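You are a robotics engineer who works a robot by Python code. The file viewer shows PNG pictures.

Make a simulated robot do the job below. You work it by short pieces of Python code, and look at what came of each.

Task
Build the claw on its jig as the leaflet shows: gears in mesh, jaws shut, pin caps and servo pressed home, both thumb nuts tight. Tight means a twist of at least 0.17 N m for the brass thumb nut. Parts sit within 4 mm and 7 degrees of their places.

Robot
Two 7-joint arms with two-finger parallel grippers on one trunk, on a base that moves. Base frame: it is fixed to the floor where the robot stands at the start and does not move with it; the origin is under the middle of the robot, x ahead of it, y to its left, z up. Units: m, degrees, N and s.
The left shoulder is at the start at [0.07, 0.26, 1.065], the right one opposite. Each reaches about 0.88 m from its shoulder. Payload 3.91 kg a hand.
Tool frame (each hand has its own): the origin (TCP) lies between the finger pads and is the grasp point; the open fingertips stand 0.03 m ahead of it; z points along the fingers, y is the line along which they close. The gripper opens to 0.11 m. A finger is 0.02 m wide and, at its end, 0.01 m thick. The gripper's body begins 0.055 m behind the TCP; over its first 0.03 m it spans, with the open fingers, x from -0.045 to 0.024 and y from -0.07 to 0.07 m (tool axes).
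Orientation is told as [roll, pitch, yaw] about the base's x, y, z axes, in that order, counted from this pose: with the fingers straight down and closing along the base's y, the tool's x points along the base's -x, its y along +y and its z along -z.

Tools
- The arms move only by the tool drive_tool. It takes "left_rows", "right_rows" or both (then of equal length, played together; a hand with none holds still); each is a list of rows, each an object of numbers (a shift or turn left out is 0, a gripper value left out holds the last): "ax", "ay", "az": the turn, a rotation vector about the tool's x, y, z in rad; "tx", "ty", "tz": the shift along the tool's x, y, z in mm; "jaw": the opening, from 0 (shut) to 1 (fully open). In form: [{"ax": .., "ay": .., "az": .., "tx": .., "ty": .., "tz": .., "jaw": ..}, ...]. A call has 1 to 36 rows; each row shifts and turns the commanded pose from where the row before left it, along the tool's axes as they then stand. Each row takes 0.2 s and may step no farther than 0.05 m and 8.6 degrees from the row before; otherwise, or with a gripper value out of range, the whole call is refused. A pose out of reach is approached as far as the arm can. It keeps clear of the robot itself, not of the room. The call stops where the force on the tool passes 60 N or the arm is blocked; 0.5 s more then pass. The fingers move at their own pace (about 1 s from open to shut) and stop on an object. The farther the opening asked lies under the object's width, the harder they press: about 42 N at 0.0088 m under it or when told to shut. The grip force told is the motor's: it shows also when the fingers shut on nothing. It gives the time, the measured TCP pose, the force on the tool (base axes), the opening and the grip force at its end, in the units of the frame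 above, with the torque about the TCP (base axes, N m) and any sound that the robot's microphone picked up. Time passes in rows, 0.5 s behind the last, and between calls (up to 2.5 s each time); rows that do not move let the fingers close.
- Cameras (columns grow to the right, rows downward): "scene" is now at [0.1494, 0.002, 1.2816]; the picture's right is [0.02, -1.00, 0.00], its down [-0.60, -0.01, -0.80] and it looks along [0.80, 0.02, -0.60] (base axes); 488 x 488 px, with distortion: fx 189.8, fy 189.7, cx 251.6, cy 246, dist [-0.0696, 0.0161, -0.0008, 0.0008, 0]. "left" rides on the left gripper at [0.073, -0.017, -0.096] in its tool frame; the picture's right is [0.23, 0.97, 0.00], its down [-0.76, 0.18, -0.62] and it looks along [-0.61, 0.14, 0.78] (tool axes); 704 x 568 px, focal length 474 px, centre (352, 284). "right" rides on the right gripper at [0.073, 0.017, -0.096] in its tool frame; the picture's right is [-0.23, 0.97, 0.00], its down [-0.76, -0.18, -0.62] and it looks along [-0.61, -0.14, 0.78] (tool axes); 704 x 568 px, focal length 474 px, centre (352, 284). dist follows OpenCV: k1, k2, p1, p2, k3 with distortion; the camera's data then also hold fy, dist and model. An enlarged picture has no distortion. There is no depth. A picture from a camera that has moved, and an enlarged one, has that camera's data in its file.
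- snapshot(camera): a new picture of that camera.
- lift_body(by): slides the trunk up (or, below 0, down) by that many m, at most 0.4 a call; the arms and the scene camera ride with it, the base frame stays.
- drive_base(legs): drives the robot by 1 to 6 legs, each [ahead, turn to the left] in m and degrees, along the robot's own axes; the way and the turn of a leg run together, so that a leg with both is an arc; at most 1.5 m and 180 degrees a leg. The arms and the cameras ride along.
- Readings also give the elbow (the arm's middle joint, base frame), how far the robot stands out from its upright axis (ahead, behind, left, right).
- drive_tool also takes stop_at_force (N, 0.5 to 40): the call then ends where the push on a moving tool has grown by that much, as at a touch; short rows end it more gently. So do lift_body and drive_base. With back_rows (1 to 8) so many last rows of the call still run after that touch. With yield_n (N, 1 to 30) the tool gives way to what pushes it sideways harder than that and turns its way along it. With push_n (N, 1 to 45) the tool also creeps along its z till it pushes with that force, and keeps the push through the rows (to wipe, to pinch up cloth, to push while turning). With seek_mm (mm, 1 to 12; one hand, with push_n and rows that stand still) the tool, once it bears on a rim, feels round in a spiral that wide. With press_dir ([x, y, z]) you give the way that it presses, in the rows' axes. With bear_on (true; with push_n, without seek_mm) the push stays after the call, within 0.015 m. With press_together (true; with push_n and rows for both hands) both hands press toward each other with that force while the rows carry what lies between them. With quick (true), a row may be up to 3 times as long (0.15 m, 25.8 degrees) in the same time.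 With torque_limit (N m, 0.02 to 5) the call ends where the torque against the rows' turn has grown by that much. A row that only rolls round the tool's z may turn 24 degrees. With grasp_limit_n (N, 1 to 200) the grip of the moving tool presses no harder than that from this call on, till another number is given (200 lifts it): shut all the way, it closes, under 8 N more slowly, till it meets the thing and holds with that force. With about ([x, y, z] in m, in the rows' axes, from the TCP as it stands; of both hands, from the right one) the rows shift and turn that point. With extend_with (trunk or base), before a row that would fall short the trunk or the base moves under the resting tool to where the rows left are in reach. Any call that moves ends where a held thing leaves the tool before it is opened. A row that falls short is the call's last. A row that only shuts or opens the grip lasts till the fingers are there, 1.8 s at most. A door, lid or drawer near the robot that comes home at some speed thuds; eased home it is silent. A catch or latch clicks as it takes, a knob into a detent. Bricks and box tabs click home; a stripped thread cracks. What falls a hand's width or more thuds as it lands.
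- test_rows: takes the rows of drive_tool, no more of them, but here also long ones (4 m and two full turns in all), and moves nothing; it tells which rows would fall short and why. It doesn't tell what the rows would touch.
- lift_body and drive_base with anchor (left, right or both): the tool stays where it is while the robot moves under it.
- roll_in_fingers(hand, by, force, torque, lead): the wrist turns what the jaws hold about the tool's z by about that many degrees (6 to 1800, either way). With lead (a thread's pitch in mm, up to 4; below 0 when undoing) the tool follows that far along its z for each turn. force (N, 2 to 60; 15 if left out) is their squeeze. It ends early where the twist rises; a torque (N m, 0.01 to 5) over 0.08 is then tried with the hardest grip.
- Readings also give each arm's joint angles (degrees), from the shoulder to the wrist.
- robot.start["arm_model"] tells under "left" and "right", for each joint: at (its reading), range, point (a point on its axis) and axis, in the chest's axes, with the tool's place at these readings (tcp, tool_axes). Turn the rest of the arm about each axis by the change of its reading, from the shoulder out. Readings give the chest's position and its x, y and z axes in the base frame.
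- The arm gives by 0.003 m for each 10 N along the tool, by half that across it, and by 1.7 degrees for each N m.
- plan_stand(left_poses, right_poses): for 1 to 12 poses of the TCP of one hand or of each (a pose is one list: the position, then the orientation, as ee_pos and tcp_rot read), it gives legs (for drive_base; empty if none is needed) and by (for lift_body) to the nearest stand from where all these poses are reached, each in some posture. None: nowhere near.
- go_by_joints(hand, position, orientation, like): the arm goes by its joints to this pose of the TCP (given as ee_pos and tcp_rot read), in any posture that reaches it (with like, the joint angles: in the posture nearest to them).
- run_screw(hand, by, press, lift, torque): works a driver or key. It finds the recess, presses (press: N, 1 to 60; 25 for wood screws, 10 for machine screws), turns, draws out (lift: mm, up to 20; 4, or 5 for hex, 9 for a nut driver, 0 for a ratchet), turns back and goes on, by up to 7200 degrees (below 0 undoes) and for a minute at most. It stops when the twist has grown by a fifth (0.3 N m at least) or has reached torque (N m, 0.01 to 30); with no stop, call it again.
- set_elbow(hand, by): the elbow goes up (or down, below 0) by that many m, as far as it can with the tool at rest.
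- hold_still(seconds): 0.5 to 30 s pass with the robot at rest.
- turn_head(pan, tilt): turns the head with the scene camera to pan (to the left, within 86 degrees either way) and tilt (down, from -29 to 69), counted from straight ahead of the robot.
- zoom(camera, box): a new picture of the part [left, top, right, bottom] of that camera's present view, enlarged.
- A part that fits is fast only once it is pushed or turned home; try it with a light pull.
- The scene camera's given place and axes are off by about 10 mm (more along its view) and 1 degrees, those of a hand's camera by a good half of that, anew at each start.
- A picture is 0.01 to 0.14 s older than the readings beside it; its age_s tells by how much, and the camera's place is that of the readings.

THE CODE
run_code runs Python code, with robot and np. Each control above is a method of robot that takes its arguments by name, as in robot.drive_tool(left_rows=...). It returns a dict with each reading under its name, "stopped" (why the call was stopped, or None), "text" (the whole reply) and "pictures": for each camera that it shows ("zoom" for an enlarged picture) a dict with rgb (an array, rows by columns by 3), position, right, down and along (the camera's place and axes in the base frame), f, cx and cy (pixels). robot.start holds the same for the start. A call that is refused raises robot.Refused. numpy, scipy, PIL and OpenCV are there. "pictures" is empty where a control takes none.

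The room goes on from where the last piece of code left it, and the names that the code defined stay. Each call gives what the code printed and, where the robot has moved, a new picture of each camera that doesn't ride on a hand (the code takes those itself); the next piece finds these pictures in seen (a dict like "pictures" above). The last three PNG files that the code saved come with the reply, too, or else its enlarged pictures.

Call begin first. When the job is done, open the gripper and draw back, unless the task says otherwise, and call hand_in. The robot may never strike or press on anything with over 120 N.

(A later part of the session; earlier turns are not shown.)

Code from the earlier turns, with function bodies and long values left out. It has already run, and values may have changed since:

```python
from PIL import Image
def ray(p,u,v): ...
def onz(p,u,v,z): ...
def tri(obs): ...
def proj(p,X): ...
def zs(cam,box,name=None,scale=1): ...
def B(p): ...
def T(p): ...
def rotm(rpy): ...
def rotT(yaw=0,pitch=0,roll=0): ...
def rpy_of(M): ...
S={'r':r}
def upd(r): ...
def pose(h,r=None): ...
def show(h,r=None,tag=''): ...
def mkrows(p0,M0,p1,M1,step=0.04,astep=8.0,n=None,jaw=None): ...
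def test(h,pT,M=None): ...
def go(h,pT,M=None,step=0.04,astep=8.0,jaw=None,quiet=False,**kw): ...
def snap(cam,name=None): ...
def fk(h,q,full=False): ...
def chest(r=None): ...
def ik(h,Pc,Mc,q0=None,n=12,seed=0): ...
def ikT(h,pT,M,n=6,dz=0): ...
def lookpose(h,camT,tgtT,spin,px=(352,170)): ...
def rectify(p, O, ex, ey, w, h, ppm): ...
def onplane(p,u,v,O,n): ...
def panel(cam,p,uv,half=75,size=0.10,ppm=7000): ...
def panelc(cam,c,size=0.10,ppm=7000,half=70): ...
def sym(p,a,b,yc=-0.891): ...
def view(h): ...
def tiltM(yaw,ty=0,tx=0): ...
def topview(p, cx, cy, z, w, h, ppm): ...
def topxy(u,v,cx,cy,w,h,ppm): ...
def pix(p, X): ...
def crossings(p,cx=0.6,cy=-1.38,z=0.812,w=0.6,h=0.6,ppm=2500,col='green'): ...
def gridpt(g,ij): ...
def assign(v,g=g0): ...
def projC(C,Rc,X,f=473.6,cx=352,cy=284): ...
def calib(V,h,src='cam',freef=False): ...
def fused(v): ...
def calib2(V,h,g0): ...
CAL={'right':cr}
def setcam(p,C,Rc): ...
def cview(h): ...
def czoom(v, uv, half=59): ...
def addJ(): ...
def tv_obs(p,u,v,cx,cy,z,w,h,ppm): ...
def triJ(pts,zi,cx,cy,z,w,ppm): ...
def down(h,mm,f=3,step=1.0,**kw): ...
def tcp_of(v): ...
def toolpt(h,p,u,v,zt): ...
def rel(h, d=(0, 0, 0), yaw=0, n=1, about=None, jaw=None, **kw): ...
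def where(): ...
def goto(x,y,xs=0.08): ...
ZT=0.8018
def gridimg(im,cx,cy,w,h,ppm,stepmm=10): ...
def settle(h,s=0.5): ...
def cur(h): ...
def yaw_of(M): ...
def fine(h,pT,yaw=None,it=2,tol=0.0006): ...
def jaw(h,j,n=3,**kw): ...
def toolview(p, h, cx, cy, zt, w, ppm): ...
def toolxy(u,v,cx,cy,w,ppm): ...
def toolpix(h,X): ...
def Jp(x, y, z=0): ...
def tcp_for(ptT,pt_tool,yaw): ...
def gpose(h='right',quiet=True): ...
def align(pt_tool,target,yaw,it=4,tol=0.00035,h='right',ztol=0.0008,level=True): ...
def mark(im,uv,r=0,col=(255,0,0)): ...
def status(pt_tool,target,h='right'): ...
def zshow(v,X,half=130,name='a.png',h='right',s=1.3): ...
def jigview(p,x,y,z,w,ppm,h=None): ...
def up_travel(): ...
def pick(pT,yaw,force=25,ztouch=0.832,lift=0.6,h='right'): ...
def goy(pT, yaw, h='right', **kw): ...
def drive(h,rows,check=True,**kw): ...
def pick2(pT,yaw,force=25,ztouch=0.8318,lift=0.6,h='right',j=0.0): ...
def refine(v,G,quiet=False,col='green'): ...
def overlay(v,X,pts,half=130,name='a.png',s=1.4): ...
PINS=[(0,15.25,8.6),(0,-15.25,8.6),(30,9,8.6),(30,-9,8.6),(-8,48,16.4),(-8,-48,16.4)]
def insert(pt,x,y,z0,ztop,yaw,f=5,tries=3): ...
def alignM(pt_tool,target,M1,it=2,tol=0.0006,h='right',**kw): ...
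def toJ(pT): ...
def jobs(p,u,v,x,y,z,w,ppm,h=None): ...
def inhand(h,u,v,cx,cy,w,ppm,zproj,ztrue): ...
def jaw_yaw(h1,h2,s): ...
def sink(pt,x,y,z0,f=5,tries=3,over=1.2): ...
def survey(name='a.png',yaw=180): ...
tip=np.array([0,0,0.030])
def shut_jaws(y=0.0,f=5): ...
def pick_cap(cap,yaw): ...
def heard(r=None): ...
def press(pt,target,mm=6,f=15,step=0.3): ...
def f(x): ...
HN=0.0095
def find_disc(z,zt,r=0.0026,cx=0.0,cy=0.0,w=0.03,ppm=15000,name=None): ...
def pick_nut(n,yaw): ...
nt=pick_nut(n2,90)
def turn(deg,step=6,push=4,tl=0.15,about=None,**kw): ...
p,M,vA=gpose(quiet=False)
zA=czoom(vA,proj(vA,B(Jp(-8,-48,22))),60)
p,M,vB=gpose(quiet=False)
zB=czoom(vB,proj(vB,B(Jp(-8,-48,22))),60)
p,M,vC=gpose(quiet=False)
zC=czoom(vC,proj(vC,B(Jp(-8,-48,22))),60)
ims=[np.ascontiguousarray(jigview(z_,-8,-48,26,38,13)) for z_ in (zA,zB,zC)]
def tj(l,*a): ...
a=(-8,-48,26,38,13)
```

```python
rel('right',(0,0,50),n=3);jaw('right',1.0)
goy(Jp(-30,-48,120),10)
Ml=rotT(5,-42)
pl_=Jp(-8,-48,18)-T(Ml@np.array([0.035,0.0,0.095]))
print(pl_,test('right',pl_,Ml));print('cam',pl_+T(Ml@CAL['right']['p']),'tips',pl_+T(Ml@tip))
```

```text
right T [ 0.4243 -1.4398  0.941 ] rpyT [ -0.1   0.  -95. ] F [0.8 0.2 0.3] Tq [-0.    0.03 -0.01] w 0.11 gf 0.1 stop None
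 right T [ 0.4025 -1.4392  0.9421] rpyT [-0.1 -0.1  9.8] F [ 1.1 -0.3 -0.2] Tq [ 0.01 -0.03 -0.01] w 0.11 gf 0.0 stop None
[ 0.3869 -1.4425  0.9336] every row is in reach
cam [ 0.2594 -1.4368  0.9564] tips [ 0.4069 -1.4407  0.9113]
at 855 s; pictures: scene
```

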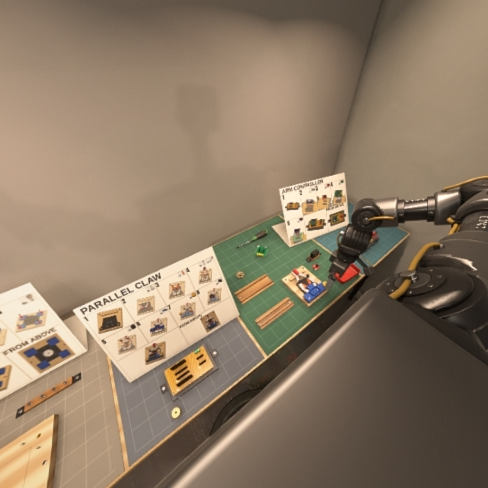

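```python
def sideview(tgtT,yaw,pitch=-58,dist=0.20,elev=15):
    Ml=rotT(yaw,pitch);c=np.array(tgtT)-dist*np.array([np.cos(np.radians(elev))*np.cos(np.radians(yaw)),np.cos(np.radians(elev))*np.sin(np.radians(yaw)),-np.sin(np.radians(elev))])
    return c-T(Ml@CAL['right']['p']),Ml
for yw in [0,20,40]:
    p_,Ml=sideview(Jp(-8,-48,16),yw);print(yw,p_,p_+T(Ml@tip),test('right',p_,Ml))
p_,Ml=sideview(Jp(-8,-48,16),30)
go('right',p_+[0,0,0.04],Ml);go('right',p_,Ml);settle('right')
v=cview('right');Image.fromarray(v['rgb']).save('b.png');z1=czoom(v,proj(v,B(Jp(-8,-48,16))),55);im=np.ascontiguousarray(z1['rgb']).copy()
for zz_ in [12,16.4,19.5,28.6]: mark(im,proj(z1,B(Jp(-8,-48,zz_)))-0.5,col=(255,0,0))
Image.fromarray(im).resize((1056,852),Image.LANCZOS).save('a.png')
```

```text
0 [ 0.359  -1.456   0.9024] [ 0.3845 -1.456   0.8865] every row is in reach
20 [ 0.3687 -1.4773  0.9024] [ 0.3926 -1.4686  0.8865] every row is in reach
40 [ 0.3851 -1.494   0.9024] [ 0.4046 -1.4777  0.8865] every row is in reach
 right T [ 0.3749 -1.4859  0.9417] rpyT [  0.5 -57.9  30. ] F [ 0.7 -0.3 -0.2] Tq [-0.02  0.02 -0.01] w 0.11 gf 0.1 stop None
 right T [ 0.3785 -1.4861  0.9001] rpyT [ -0.3 -58.3  30.1] F [ 0.3 -0.3 -0.5] Tq [0.01 0.01 0.01] w 0.11 gf 0.1 stop None
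at 859 s; pictures: scene, b.png, a.png
```

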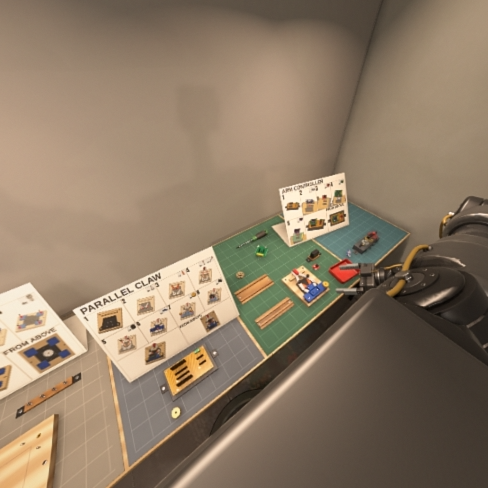

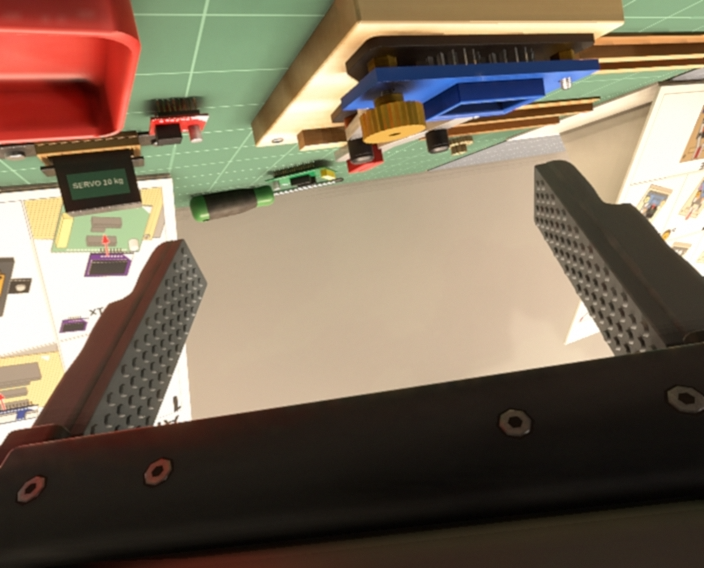

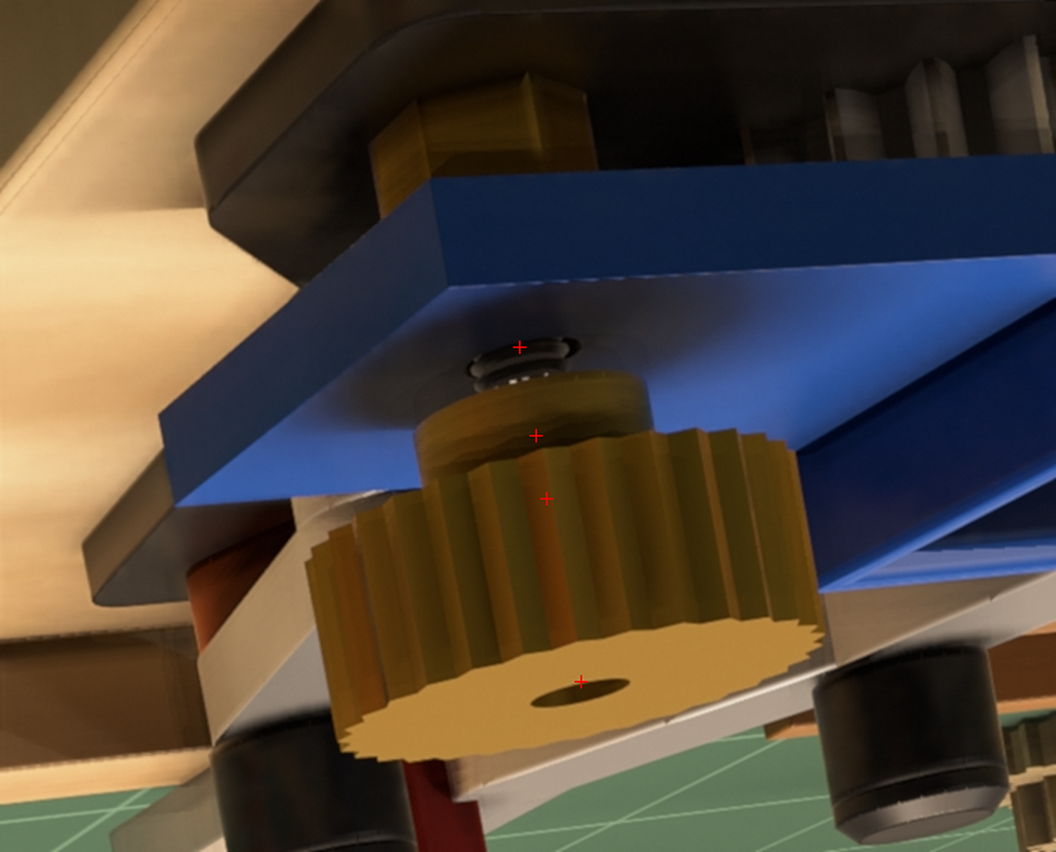

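```python
go('right',p_+[0,0,0.05],Ml);go('right',Jp(-20,-48,110),rotT(40),jaw=0.32)
goy(Jp(-8,-48,75),265)
def stroke_setup(y,ztip,yaw=265):
    align(tip,Jp(-8,y,ztip+12),yaw,it=1,tol=0.001)
    align(tip,Jp(-8,y,ztip),yaw,it=4,tol=0.0004)
    jaw('right',0.0,grasp_limit_n=30)
    return status(tip,Jp(-8,y,ztip))
v=stroke_setup(-48,21.5)
for k in range(3):
    r=turn(100,step=5,push=2.5,tl=0.12);v=status(tip,Jp(-8,-48,21.5))
    if r['stopped']: break
z1=overlay(v,[0.005,0,0.03],PINS,half=120)
```

```text
right T [ 0.3769 -1.4877  0.9548] rpyT [  0.7 -58.   29.7] F [ 0.4 -0.4 -1. ] Tq [-0.01  0.04  0.03] w 0.11 gf 0.1 stop None
 right T [ 0.4102 -1.4403  0.9305] rpyT [-0.2  0.3 39.9] F [0.4 0.2 0.1] Tq [-0.04  0.03 -0.06] w 0.0555 gf 0.0 stop None
 right T [ 0.4247 -1.439   0.8959] rpyT [  0.    0.1 -94.7] F [ 0.8 -0.1  0.4] Tq [ 0.01  0.01 -0.03] w 0.0357 gf 0.0 stop None
aligned it 1 err mm [-0.62  0.89  0.01] rpy [ -0.     0.08 -94.83] grid n 111
aligned it 2 err mm [-0.21 -0.06 -0.69] rpy [  0.03   0.05 -94.84] grid n 102
 right T [ 0.4241 -1.4397  0.8733] rpyT [ -0.1   0.1 -95.4] F [0.1 0.4 0.5] Tq [ 0.01  0.   -0.01] w 0.0234 gf 24.8 stop None
point - target mm [-0.24 -0.15  0.49] rpy [ -0.11   0.05 -95.38]
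 right T [ 0.4241 -1.4395  0.873 ] rpyT [  0.   -0.1 164.9] F [ 0.1 -0.5  2.3] Tq [-0.01 -0.04  0.02] w 0.0234 gf 24.6 stop None
[] j7 -57.4
point - target mm [-0.08  0.24  0.18] rpy [  0.    -0.08 165.37]
 right T [ 0.4242 -1.44    0.8736] rpyT [-0.2  0.  64.9] F [ 0.2 -0.6  3.4] Tq [0.01 0.03 0.03] w 0.0234 gf 25.0 stop None
[] j7 42.3
point - target mm [ 0.36  0.01 -0.05] rpy [-0.17 -0.04 65.41]
 right T [ 0.4243 -1.4399  0.8733] rpyT [ -0.2   0.1 -35.1] F [0.5 1.6 0.3] Tq [ 0.04  0.07 -0.02] w 0.0234 gf 24.6 stop None
[] j7 142.1
point - target mm [ 0.02 -0.26 -0.13] rpy [ -0.22   0.05 -34.77]
at 888 s; pictures: scene, a.png
```

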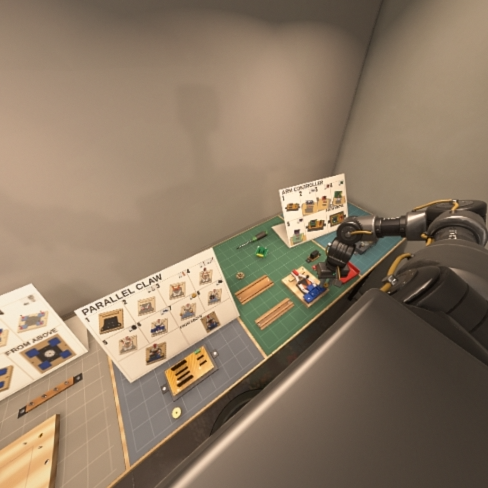

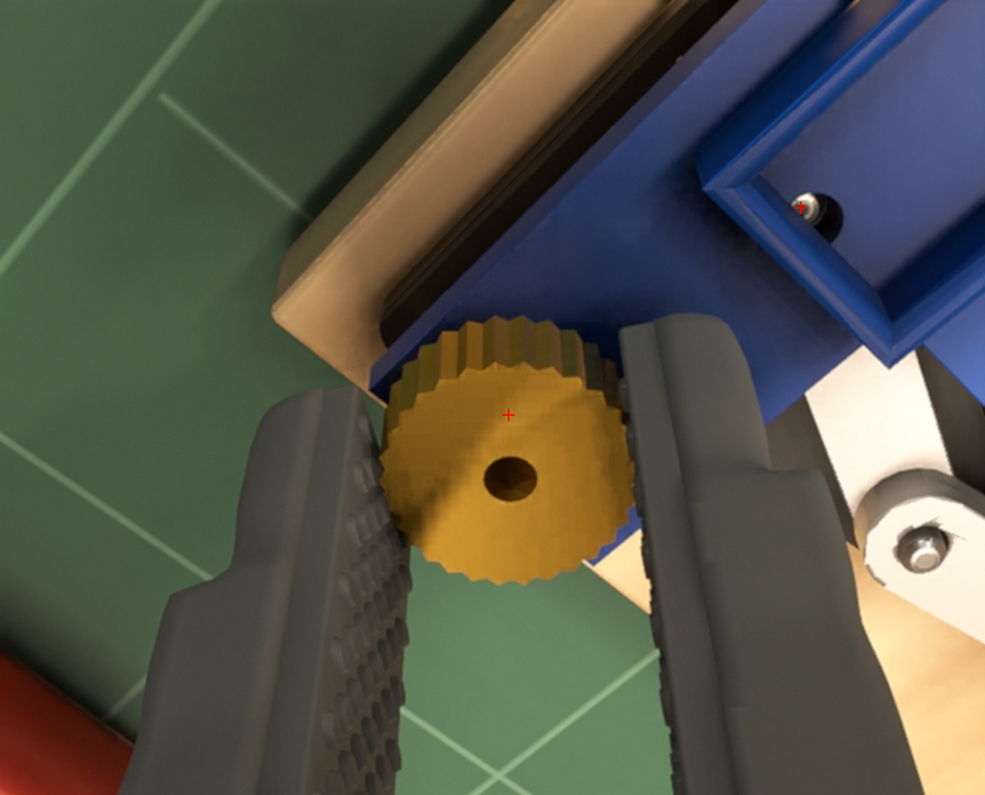

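```python
def unwind(y,ztip,yaw=265):
    jaw('right',0.29,n=1)
    cy=yaw_of(pose('right')[1]);j7=S['r']['right_joint angles'][6];cy=cy+360*np.round(((110-j7)-cy)/360)
    deg=yaw-cy;n=int(np.ceil(abs(deg)/20))
    drive('right',[dict(az=float(-np.radians(deg/n)))]*n+[{}])
    align(tip,Jp(-8,y,ztip),yaw,it=3,tol=0.0004)
    jaw('right',0.0,n=1,grasp_limit_n=30)
def run_down(y,ztip,strokes=4):
    for s in range(strokes):
        unwind(y,ztip)
        p,M,v=gpose();z0=p[2]
        for k in range(2):
            r=turn(150,step=5,push=2.0,tl=0.12)
            if r['stopped']: break
        p,M,v=gpose();print('stroke',s,'sank',round((z0-p[2])*1000,2))
        if r['stopped']: return True,v
    return False,v
ok,v=run_down(-48,21.0,4)
z1=overlay(v,[0.005,0,0.03],PINS,half=120)
```

```text
right T [ 0.4244 -1.44    0.8732] rpyT [ -0.2   0.1 -35.2] F [ 0.9  0.2 -0.8] Tq [ 0.03 -0.03 -0.01] w 0.0314 gf 0.0 stop None
aligned it 2 err mm [-0.    0.21  0.47] rpy [ -0.18   0.09 -94.96] grid n 93
 right T [ 0.4244 -1.4409  0.8722] rpyT [ -0.3   0.  -94.9] F [-0.6  0.5  2.1] Tq [ 0.   -0.04  0.01] w 0.0232 gf 24.9 stop None
 right T [ 0.4244 -1.4406  0.8718] rpyT [  0.1  -0.3 114.9] F [-3.5  1.6  2.8] Tq [0.01 0.02 0.01] w 0.0232 gf 25.3 stop None
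[] j7 -8.5
 right T [ 0.4248 -1.439   0.8708] rpyT [ -0.2  -0.1 -34.9] F [0.1 0.  0.5] Tq [-0.06 -0.02  0.05] w 0.0233 gf 24.3 stop None
[] j7 141.1
stroke 0 sank 0.75
 right T [ 0.425  -1.4392  0.8707] rpyT [ -0.2  -0.1 -34.9] F [-0.6  0.2  1.2] Tq [-0.01 -0.   -0.01] w 0.0315 gf 0.0 stop None
aligned it 1 err mm [ 0.22 -0.08  0.03] rpy [ -0.07  -0.13 -95.15] grid n 94
 right T [ 0.4241 -1.4395  0.8721] rpyT [ -0.3  -0.2 -95. ] F [-0.6  0.6  0.5] Tq [0.02 0.04 0.01] w 0.0236 gf 24.9 stop None
 right T [ 0.424  -1.4393  0.8717] rpyT [  0.1  -0.1 114.8] F [-0.4  0.6  2.4] Tq [ 0.01 -0.03  0.02] w 0.0236 gf 23.8 stop None
[] j7 -8.4
 right T [ 0.4254 -1.4406  0.8722] rpyT [  0.1  -0.1 -34.9] F [-0.4  0.3  3.8] Tq [ 0.   -0.04  0.04] w 0.0236 gf 24.3 stop None
[] j7 140.7
stroke 1 sank 0.69
 right T [ 0.4242 -1.4409  0.8722] rpyT [  0.    0.  -35.2] F [-0.1 -0.9  0. ] Tq [ 0.02  0.04 -0.02] w 0.0315 gf 0.1 stop None
aligned it 3 err mm [0.01 0.58 0.45] rpy [  0.02  -0.21 -95.05] grid n 94
 right T [ 0.4236 -1.4399  0.8733] rpyT [  0.   -0.2 -95. ] F [ 0.6  0.4 -0.1] Tq [-0.    0.03  0.05] w 0.0234 gf 24.9 stop None
 right T [ 0.4263 -1.4398  0.8723] rpyT [  0.1   0.1 115.1] F [-0.9  3.4  2.6] Tq [0.02 0.08 0.01] w 0.0234 gf 24.5 stop None
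[] j7 -8.7
 right T [ 0.4246 -1.4404  0.8723] rpyT [ -0.1   0.  -35. ] F [0.2 0.8 0.2] Tq [ 0.01 -0.04  0.02] w 0.0234 gf 25.0 stop None
[] j7 140.5
stroke 2 sank 0.85
 right T [ 0.4247 -1.4405  0.8722] rpyT [ -0.1   0.  -35. ] F [1.3 0.4 0.2] Tq [ 0.01  0.01 -0.01] w 0.0312 gf 0.0 stop None
aligned it 2 err mm [-0.07 -0.35 -0.34] rpy [ -0.18  -0.01 -94.87] grid n 94
 right T [ 0.4241 -1.4399  0.8739] rpyT [ -0.3  -0.1 -94.8] F [-1.5 -2.8  0.1] Tq [0.04 0.02 0.04] w 0.0233 gf 24.9 stop None
 right T [ 0.4244 -1.4405  0.8735] rpyT [  0.4  -0.1 115.4] F [-2.1 -2.   1.8] Tq [-0.02  0.04  0.11] w 0.0233 gf 25.4 stop None
[] j7 -9.1
 right T [ 0.4246 -1.4397  0.8716] rpyT [ 0.2  0.5 24.6] F [ 0.1 -0.1  1.2] Tq [-0.03 -0.01 -0.07] w 0.0233 gf 25.1 stop stopped in row 19 (right hand): the torque grew by the amount asked; the commanded pose is now the measured one
[] j7 81.1
stroke 3 sank 0.59
at 969 s; pictures: scene, a.png
```

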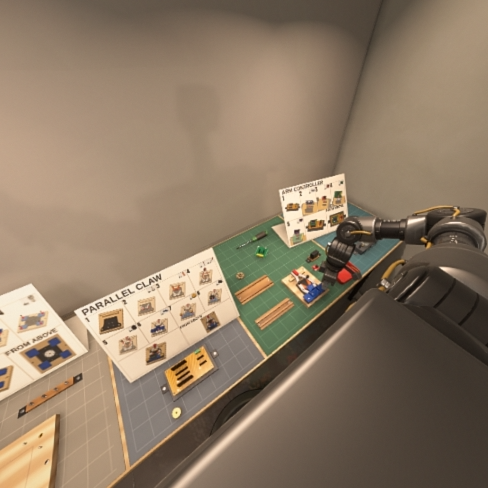

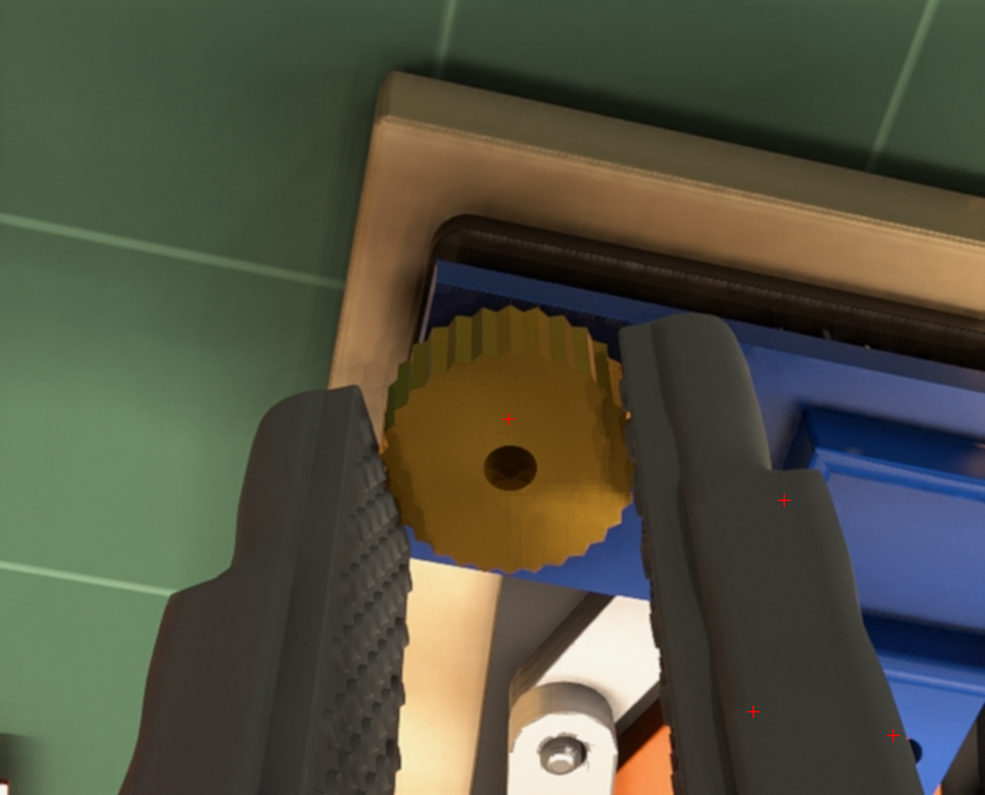

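```python
def tz_read(n=3):
    o=[]
    for i in range(n): r=upd(robot.drive_tool(right_rows=[{}]));o.append(r['right_torque'][2])
    return float(np.mean(o))
def tighten(target=0.25,maxdeg=60,step=2.0):
    y0=yaw_of(pose('right')[1]);tot=0
    while tot<maxdeg:
        r=upd(robot.drive_tool(right_rows=[dict(az=float(np.radians(step/2)))]*2+[{}]));tot+=step;hd=heard(r)
        t=tz_read(2);print(tot,'yaw moved',round((y0-yaw_of(pose('right')[1])+180)%360-180,1),'Tz',r['right_torque'][2],round(t,3),'F',np.round(T(S['r']['right_wrist_force']),1),hd)
        if t>=target or hd: break
    return t
jaw('right',0.0,n=1,grasp_limit_n=40)
t=tighten(0.25,50)
v=cview('right');z2=overlay(v,[0.005,0,0.03],[],half=120)
```

```text
right T [ 0.4246 -1.4397  0.8716] rpyT [ 0.2  0.5 24.7] F [-0.8  0.2 -0.3] Tq [-0.04 -0.02  0.05] w 0.0235 gf 41.2 stop None
2.0 yaw moved 1.7 Tz 0.18 0.09 F [-0.6  0.6  1.2] []
4.0 yaw moved 3.6 Tz 0.16 0.085 F [ 2.2 -1.6  0.7] []
6.0 yaw moved 5.6 Tz 0.16 0.085 F [0.6 0.  0.1] []
8.0 yaw moved 7.8 Tz 0.19 0.085 F [-0.6 -0.4  0.7] []
10.0 yaw moved 9.7 Tz 0.16 0.08 F [-0.4  0.3  1.1] []
12.0 yaw moved 11.6 Tz 0.16 0.015 F [-0.4  0.9  0.4] []
14.0 yaw moved 13.8 Tz 0.17 0.075 F [-0.2  0.6  0.5] []
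16.0 yaw moved 15.6 Tz 0.08 0.08 F [-0.6  0.9 -0.8] []
18.0 yaw moved 17.7 Tz 0.17 0.11 F [-0.4  1.   0.1] []
20.0 yaw moved 19.6 Tz 0.13 0.125 F [-1.  -0.   0.4] []
22.0 yaw moved 21.4 Tz 0.19 0.095 F [-1.3  0.3 -0.6] []
24.0 yaw moved 23.7 Tz 0.19 0.115 F [-2.1 -2.1  0.8] []
26.0 yaw moved 25.6 Tz 0.17 0.08 F [-2.5 -2.  -0.1] []
28.0 yaw moved 27.5 Tz 0.15 0.085 F [-0.2  0.5 -0.5] []
30.0 yaw moved 29.4 Tz 0.19 0.105 F [-1.1  0.9 -0.1] []
32.0 yaw moved 31.3 Tz 0.2 0.09 F [-0.1  1.8  0.3] []
34.0 yaw moved 33.5 Tz 0.17 0.09 F [ 0.9  0.4 -0.8] []
36.0 yaw moved 35.7 Tz 0.18 0.11 F [-1.   1.4 -0.5] []
38.0 yaw moved 37.5 Tz 0.16 0.105 F [-0.3  1.6 -0.3] []
40.0 yaw moved 39.6 Tz 0.18 0.085 F [-0.9  0.4 -0.4] []
42.0 yaw moved 41.8 Tz 0.2 0.015 F [-2.  -1.9 -0.1] []
44.0 yaw moved 43.5 Tz 0.15 0.105 F [-2.4 -2.   0.2] []
46.0 yaw moved 45.4 Tz 0.18 0.11 F [-1.8 -1.   0.3] []
48.0 yaw moved 47.7 Tz 0.23 0.12 F [-1.4 -0.3  0. ] []
50.0 yaw moved 49.4 Tz 0.17 0.11 F [-0.6  0.9  0.4] []
at 1003 s; pictures: scene, a.png
```

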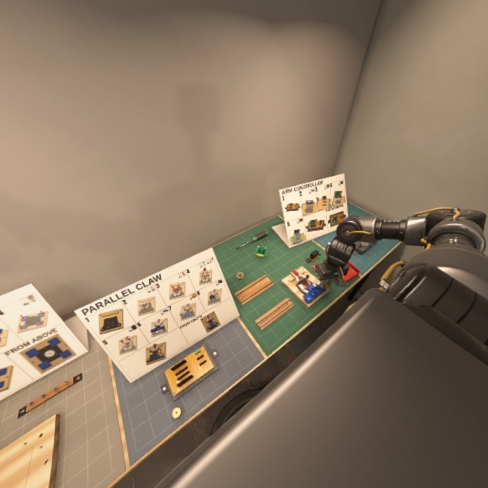

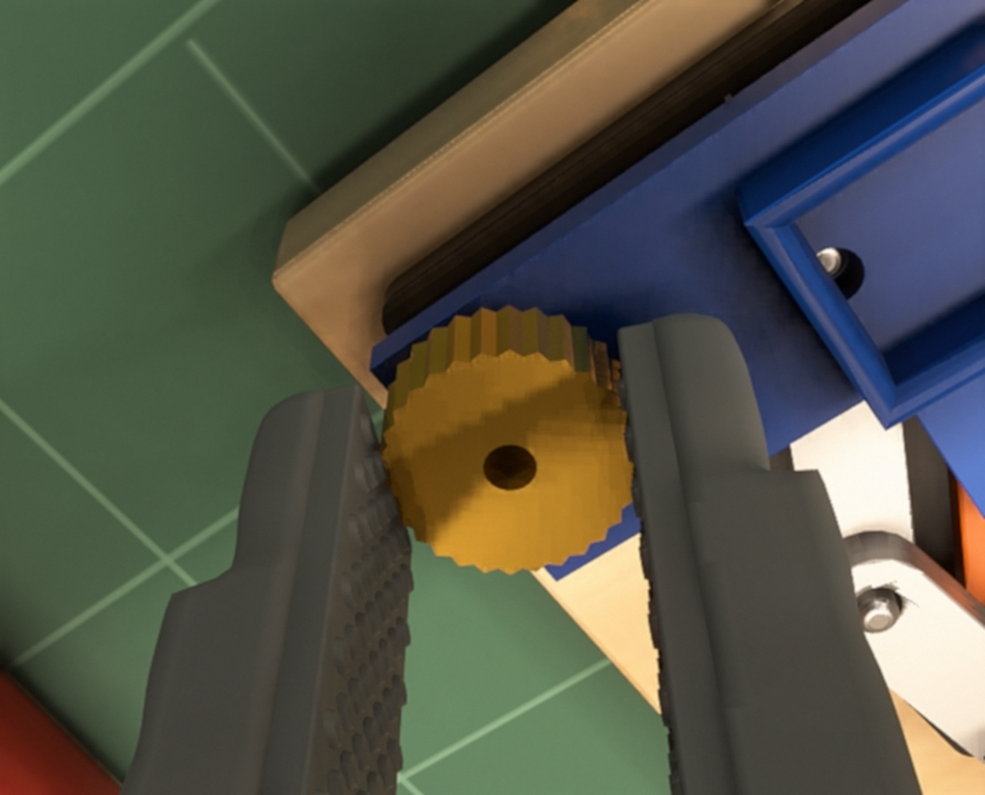

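```python
print([tz_read(1) for i in range(3)])
unwind(-48,20.5,175);jaw('right',0.0,n=1,grasp_limit_n=40)
print('rest',tz_read(3))
def teeth(v,zt):
    z=czoom(v,toolpix('right',[0,0,zt]),60);return toolview(z,'right',0,0,zt,0.032,15000)
v0=cview('right');i0=teeth(v0,0.025)
y0=yaw_of(pose('right')[1])
r=turn(30,step=1.5,push=0,tl=0.22);print('turned',y0-yaw_of(pose('right')[1]),r['right_torque'])
p,M,v=gpose();i1=teeth(v,0.025);Image.fromarray(np.hstack([i0,i1])).save('a.png')
z1=czoom(v,toolpix('right',[0,0,0.026]),60)
for zt in [0.024,0.025,0.026]:
    xy,s=find_disc(z1,zt,w=0.036,ppm=18000);print(toJ(p+T(M@np.r_[xy,zt])))
```

```text
[0.09, 0.09, 0.05]
 right T [ 0.4243 -1.4395  0.8712] rpyT [ -0.1   0.6 -25.2] F [-0.1 -0.1  0.3] Tq [ 0.05  0.02 -0.01] w 0.032 gf 0.1 stop None
aligned it 3 err mm [-0.28  0.94  0.35] rpy [  0.02   0.04 175.09] grid n 66
 right T [ 0.4246 -1.44    0.8713] rpyT [ -0.1   0.  175.1] F [ 0.8  2.2 -0.3] Tq [-0.01 -0.01  0.02] w 0.0239 gf 26.1 stop None
 right T [ 0.4246 -1.44    0.8713] rpyT [ -0.1   0.  175.1] F [ 0.9  2.8 -0.5] Tq [-0.02  0.02  0.01] w 0.0236 gf 41.1 stop None
rest -0.0033333333333333335
 right T [ 0.4246 -1.44    0.8713] rpyT [  0.    0.2 174.6] F [-0.1  1.9  0.7] Tq [-0.04 -0.   -0.12] w 0.0236 gf 41.0 stop stopped in row 2 (right hand): the torque grew by the amount asked; the commanded pose is now the measured one
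[] j7 -68.5
turned 0.4999999999999716 [-0.03, -0.03, -0.12]
[ -7.6348 -48.0477  26.091 ]
[ -8.2327 -47.8887  25.0894]
[ -8.8305 -47.7298  24.0879]
at 1015 s; pictures: scene, a.png
```

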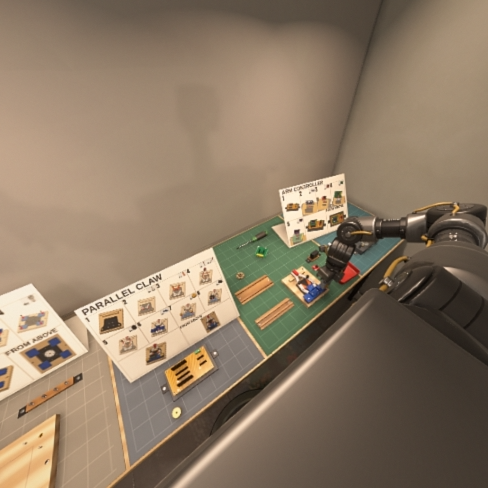

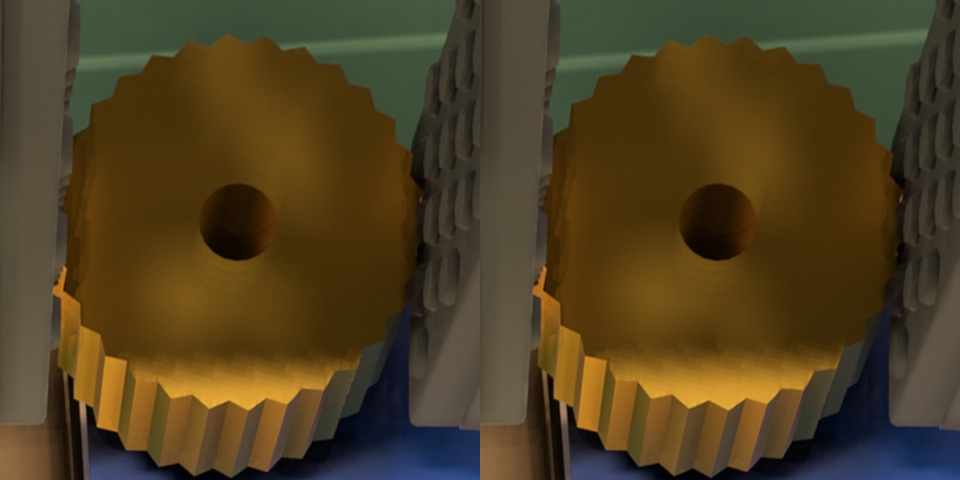

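```python
def probe(tl,deg=4,step=0.4):
    jaw('right',0.27,n=1);jaw('right',0.0,n=2,grasp_limit_n=40);t0=tz_read(2)
    y0=yaw_of(pose('right')[1]);n=int(round(deg/step))
    r=upd(robot.drive_tool(right_rows=[dict(az=float(np.radians(step)))]*n,torque_limit=tl))
    print('>>> limit',tl,'start',round(t0,3),'turned',round(y0-yaw_of(pose('right')[1]),1),'end Tz',r['right_torque'][2],r['stopped'],heard(r));return r
r=probe(0.24)
if r['stopped']: r=probe(0.32)
```

```text
right T [ 0.4248 -1.4401  0.8712] rpyT [  0.    0.2 174.6] F [ 0.5 -0.3  0.6] Tq [ 0.02  0.02 -0.01] w 0.0299 gf 0.1 stop None
 right T [ 0.425 -1.44   0.871] rpyT [  0.    0.1 174.7] F [ 0.4 -0.1  0.1] Tq [ 0.01 -0.01  0.03] w 0.0237 gf 42.8 stop None
>>> limit 0.24 start -0.01 turned 0.8 end Tz -0.06 stopped in row 4 (right hand): the torque grew by the amount asked; the commanded pose is now the measured one []
 right T [ 0.4251 -1.4402  0.8709] rpyT [  0.    0.1 173.9] F [ 0.1  0.4 -0.5] Tq [0.01 0.02 0.  ] w 0.0299 gf 0.0 stop None
 right T [ 0.4252 -1.4401  0.8708] rpyT [ -0.1   0.1 174. ] F [-0.4  0.4  0.3] Tq [-0.01 -0.01 -0.02] w 0.0238 gf 41.6 stop None
>>> limit 0.32 start -0.005 turned 3.2 end Tz 0.29 None []
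at 1024 s; pictures: scene
```

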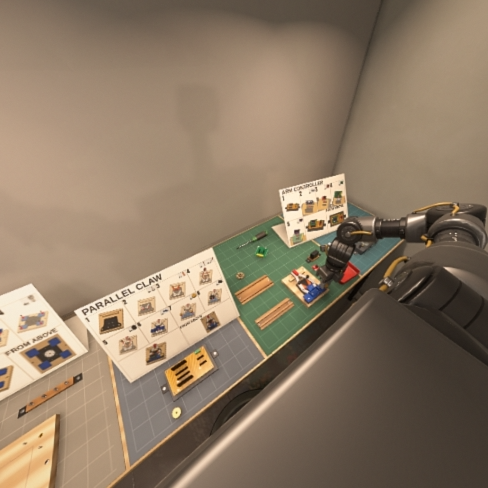

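```python
jaw('right',0.30,n=2);print(heard());rel('right',(0,0,40),n=4)
goy([0.47,-1.35,0.98],30,jaw=0.36)
up_travel();upd(robot.turn_head(pan=-20,tilt=55))
goto(0.02,-0.52)
upd(robot.lift_body(by=1.33-chest()[0][2]))
go('right',[0.43,-0.80,1.05],rotT(60))
go('right',[0.405,-0.77,0.89],rotT(90));settle('right');print(S['r']['right_joint angles'],T(S['r']['right_elbow']))
HN=0.0135
v=cview('right');Image.fromarray(v['rgb']).save('b.png');zt=T(v['Pf'])[2]-(ZT+HN)
z1=czoom(v,toolpix('right',[0,0,zt]),60);xy,s=find_disc(z1,zt,w=0.04,name='a.png');n1=T(v['Pf']+v['Mf']@np.r_[xy,zt]);print(n1,s)
```

```text
right T [ 0.426  -1.4402  0.8718] rpyT [  0.    0.  170.1] F [-0.6  0.1  0.2] Tq [ 0.01 -0.01  0.02] w 0.0326 gf 0.0 stop None
[]
 right T [ 0.4708 -1.3492  0.9794] rpyT [ 0.1  0.  29.8] F [-0.   0.3 -0.6] Tq [-0.01  0.04  0.  ] w 0.0395 gf 0.0 stop None
 right T [ 0.6    -1.2294  1.2512] rpyT [ 0.2  0.2 15.3] F [-0.7  1.1  0.1] Tq [0.02 0.01 0.  ] w 0.0395 gf 0.1 stop None
at [ 0.016 -0.519  1.024] chest z 1.3793
 right T [ 0.4291 -0.8006  1.0479] rpyT [ 0.2  0.1 60.3] F [-0.2 -0.1 -0.7] Tq [ 0.    0.   -0.02] w 0.0395 gf 0.0 stop None
 right T [ 0.4075 -0.772   0.8905] rpyT [-0.3  0.1 90. ] F [ 0.5 -0.2 -0.7] Tq [-0.02 -0.01  0.  ] w 0.0395 gf 0.2 stop None
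[84.8, 35.8, -124.3, 119.2, -58.3, -21.4, 79.8] [ 0.4126 -0.9737  1.2823]
[ 0.4062 -0.7665  0.8153] 112.741394
at 1055 s; pictures: scene, b.png, a.png
```

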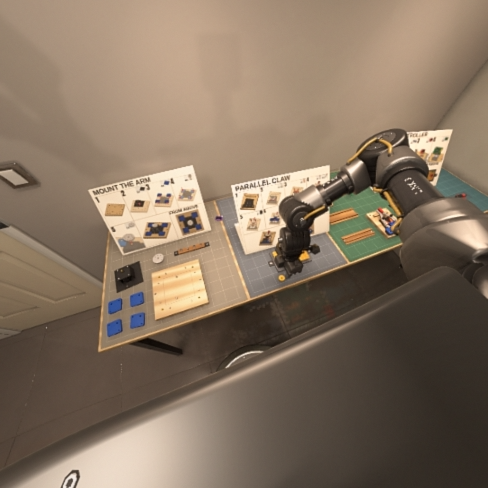

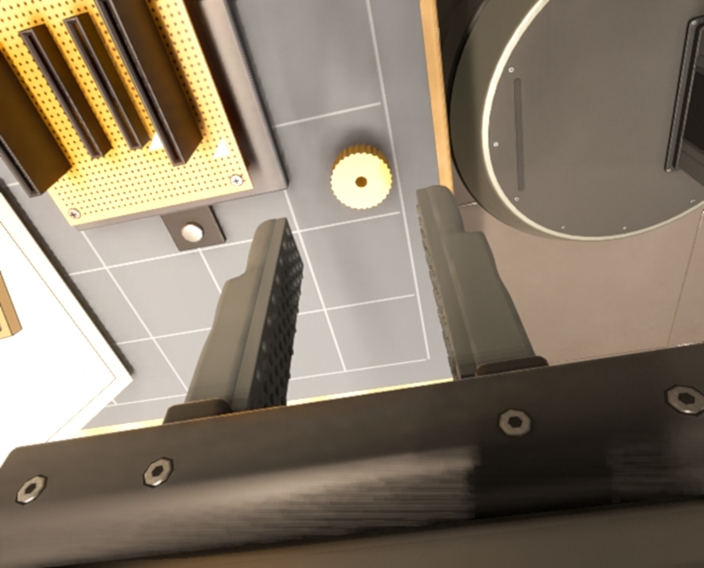

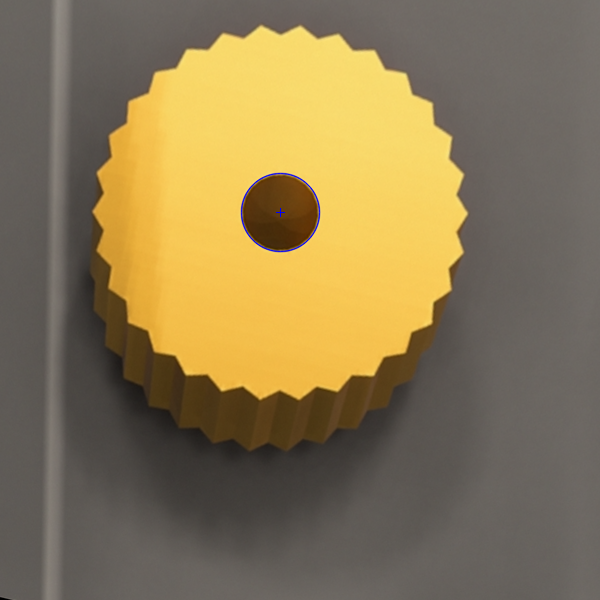

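```python
def pick_nut(n,yaw,above=7.5):
    fine('right',[n[0],n[1],ZT+HN+0.030+0.004],yaw)
    for i in range(4):
        v=cview('right');zt=T(v['Pf'])[2]-(ZT+HN);z=czoom(v,toolpix('right',[0,0,zt]),60);xy,s=find_disc(z,zt,name='b.png');print('nut in tool',xy*1000,s)
        if np.linalg.norm(xy)<0.0006: break
        drive('right',[dict(tx=float(xy[0]*700),ty=float(xy[1]*700)),{},{}])
    r=down('right',20,2.5,0.6);p,M=cur('right');print('touch',p)
    assert r['stopped'] and abs(p[2]-0.8318)<0.002
    rel('right',(0,0,above),n=3);jaw('right',0.0,grasp_limit_n=30);p,M=cur('right');zb=p[2]-ZT;print('base',zb)
    rel('right',(0,0,60),n=6)
    v=cview('right');z=czoom(v,toolpix('right',[0,0,zb-HN]),65);xy,s=find_disc(z,zb-HN,w=0.036,ppm=18000,name='a.png');print('in hand',xy*1000,s)
    return np.r_[xy,zb]
jaw('right',0.32)
nt=pick_nut(n1,90)
goy([0.45,-0.82,1.0],30);up_travel()
goto(0.12,-0.90)
upd(robot.lift_body(by=1.32-chest()[0][2]));upd(robot.turn_head(pan=-35,tilt=45))
go('right',[0.46,-1.33,1.02],rotT(60))
goy(tcp_for(Jp(-8,48,60),nt,265),265);print(S['r']['right_joint angles'])
align(nt,Jp(-8,48,26),265,it=1,tol=0.001)
v=align(nt,Jp(-8,48,18),265,it=6,tol=0.0003)
z=czoom(v,toolpix('right',[0,0,nt[2]-HN]),65);print(find_disc(z,nt[2]-HN,w=0.036,ppm=18000))
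r=down('right',8,3,0.4);print(heard())
v=status(nt,Jp(-8,48,12));z1=overlay(v,[0.005,0,0.03],PINS,half=120,name='b.png')
```

```text
right T [ 0.4076 -0.7722  0.8902] rpyT [-0.3  0.1 90. ] F [ 0.  -0.1  0. ] Tq [ 0.01 -0.01 -0.01] w 0.0355 gf 0.0 stop None
fine [ 0.4057 -0.7662  0.8498] [-0.15 -0.11 89.95]
nut in tool [-0.5333 -0.0667] 80.38167
 right T [ 0.4054 -0.7658  0.8319] rpyT [-0.2 -0.1 90. ] F [-0.6 -0.6  0.8] Tq [-0.01  0.01  0.  ] w 0.0355 gf 0.4 stop stopped in row 31 (right hand): the force on the tool changed by as much as was asked; the commanded pose now lies on the row's line, as far along as the tool got
touch [ 0.4053 -0.7662  0.8322]
 right T [ 0.4045 -0.7659  0.8395] rpyT [-0.1 -0.2 89.9] F [0.4 0.7 0.6] Tq [ 0.02  0.01 -0.01] w 0.0237 gf 25.0 stop None
base 0.037687757484759055
in hand [-0.1111  0.1667] 56.039623
 right T [ 0.4514 -0.8195  0.9994] rpyT [ 0.1 -0.1 29.9] F [-0.5 -0.8 -0.5] Tq [-0.03  0.01  0.  ] w 0.0237 gf 25.2 stop None
 right T [ 0.4868 -0.8586  1.2507] rpyT [ 0.1 -0.1 14.9] F [-0.2 -0.4 -0.2] Tq [0.04 0.02 0.02] w 0.0237 gf 25.1 stop None
at [ 0.126 -0.904 -0.726] chest z 1.3798
 right T [ 0.4591 -1.3297  1.0195] rpyT [ 0.2 -0.1 60. ] F [-0.1 -0.2 -0.6] Tq [ 0.01  0.02 -0.02] w 0.0237 gf 24.8 stop None
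 right T [ 0.4276 -1.3438  0.9182] rpyT [  0.1   0.2 -95. ] F [ 0.1 -0.1 -1.3] Tq [-0.01 -0.01 -0.02] w 0.0237 gf 25.5 stop None
[88.1, 72.8, -122.9, 126.8, -61.2, -20.3, -126.9]
aligned it 1 err mm [ 0.97 -0.38  0.15] rpy [  0.01   0.16 -94.88] grid n 74
aligned it 6 err mm [0.3  0.07 0.12] rpy [ -0.01   0.15 -94.88] grid n 68
(array([-0.0002,  0.0001]), np.float32(43.028038))
 right T [ 0.4249 -1.3433  0.8738] rpyT [ -0.1   0.2 -94.9] F [0.2 0.2 0. ] Tq [-0.01  0.01  0.03] w 0.0238 gf 24.9 stop stopped in row 10 (right hand): the force on the tool changed by as much as was asked; the commanded pose now lies on the row's line, as far along as the tool got
[]
point - target mm [0.06 0.11 2.66] rpy [ -0.08   0.16 -94.87]
at 1106 s; pictures: scene, a.png, b.png
```

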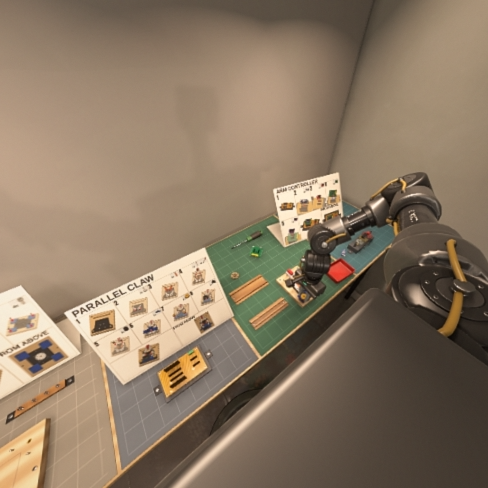

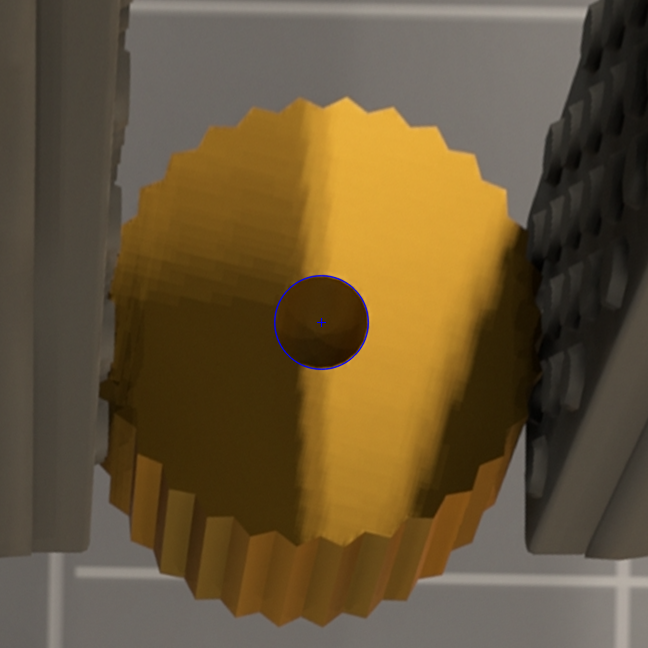

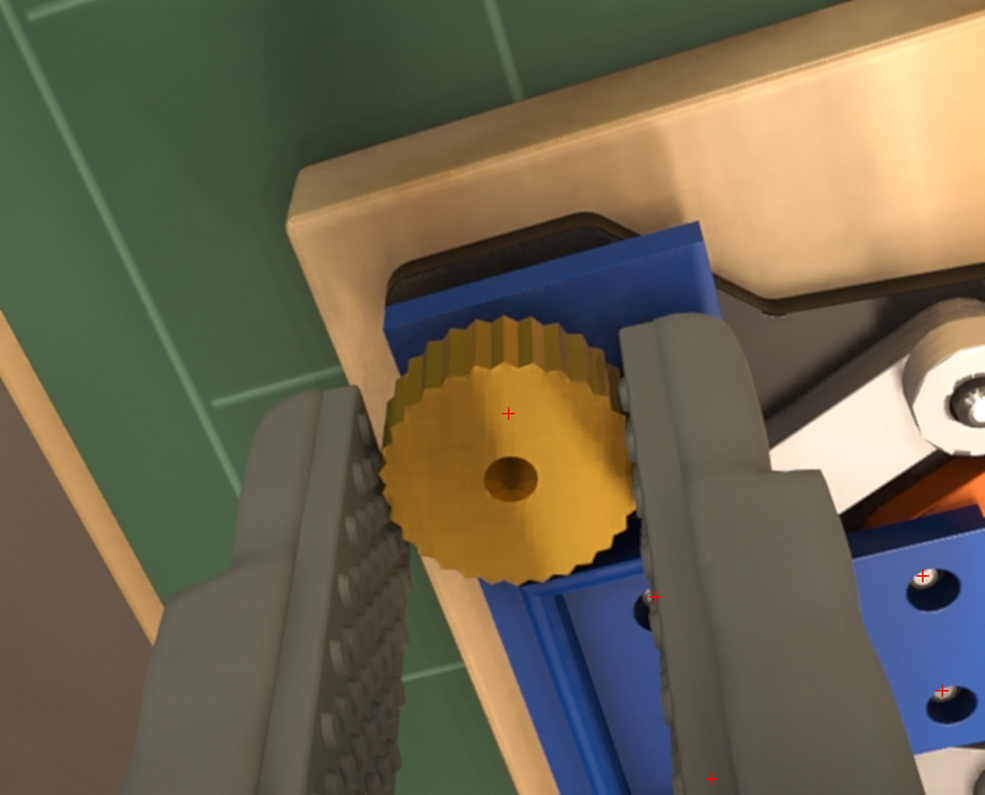

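```python
for k in range(3):
    r=turn(93,step=5,push=3,tl=0.12);v=status(nt,Jp(-8,48,12))
    if r['stopped']: break
z=czoom(v,toolpix('right',[0,0,nt[2]-HN]),65);print(find_disc(z,nt[2]-HN,w=0.036,ppm=18000,name='a.png'))
for k in range(4):
    rel('right',(0,0,0.7),n=2);upd(robot.hold_still(seconds=1.0));r=S['r']
    v=status(nt,Jp(-8,48,12));print('F',T(r['right_mean force']))
    if r['right_mean force'][2]<-2.0: break
```

```text
right T [ 0.4252 -1.3436  0.8734] rpyT [  0.    0.1 172.1] F [-1.8 -1.7  1. ] Tq [-0.14  0.11  0.04] w 0.0234 gf 24.1 stop None
[] j7 -39.3
point - target mm [0.24 0.04 2.34] rpy [ -0.06   0.01 172.76]
 right T [ 0.4258 -1.3448  0.8733] rpyT [ 0.   0.1 79.3] F [-1.2 -1.1  2.8] Tq [-0.06  0.05  0.03] w 0.0234 gf 23.7 stop None
[] j7 53.0
point - target mm [ 0.23 -0.12  1.92] rpy [ 0.06  0.02 79.86]
 right T [ 0.4257 -1.3444  0.873 ] rpyT [ -0.    0.1 -13.8] F [-3.8 -1.2  3.8] Tq [-0.05  0.06  0.  ] w 0.0234 gf 23.4 stop None
[] j7 145.7
point - target mm [ 0.09 -0.04  1.77] rpy [ -0.08   0.01 -13.33]
(array([-0.0147, -0.0041]), np.float32(22.842592))
point - target mm [0.05 0.02 1.75] rpy [  0.14   0.2  -13.87]
F [-3.1929 -1.4392  0.72  ]
point - target mm [0.05 0.01 1.76] rpy [  0.17   0.23 -13.87]
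F [-3.1836 -1.0431 -1.89  ]
point - target mm [0.06 0.01 1.76] rpy [  0.16   0.25 -13.87]
F [-3.0686 -1.1972 -1.95  ]
point - target mm [0.07 0.   1.79] rpy [  0.16   0.26 -13.87]
F [-3.3344 -0.854  -4.82  ]
at 1124 s; pictures: scene, a.png
```

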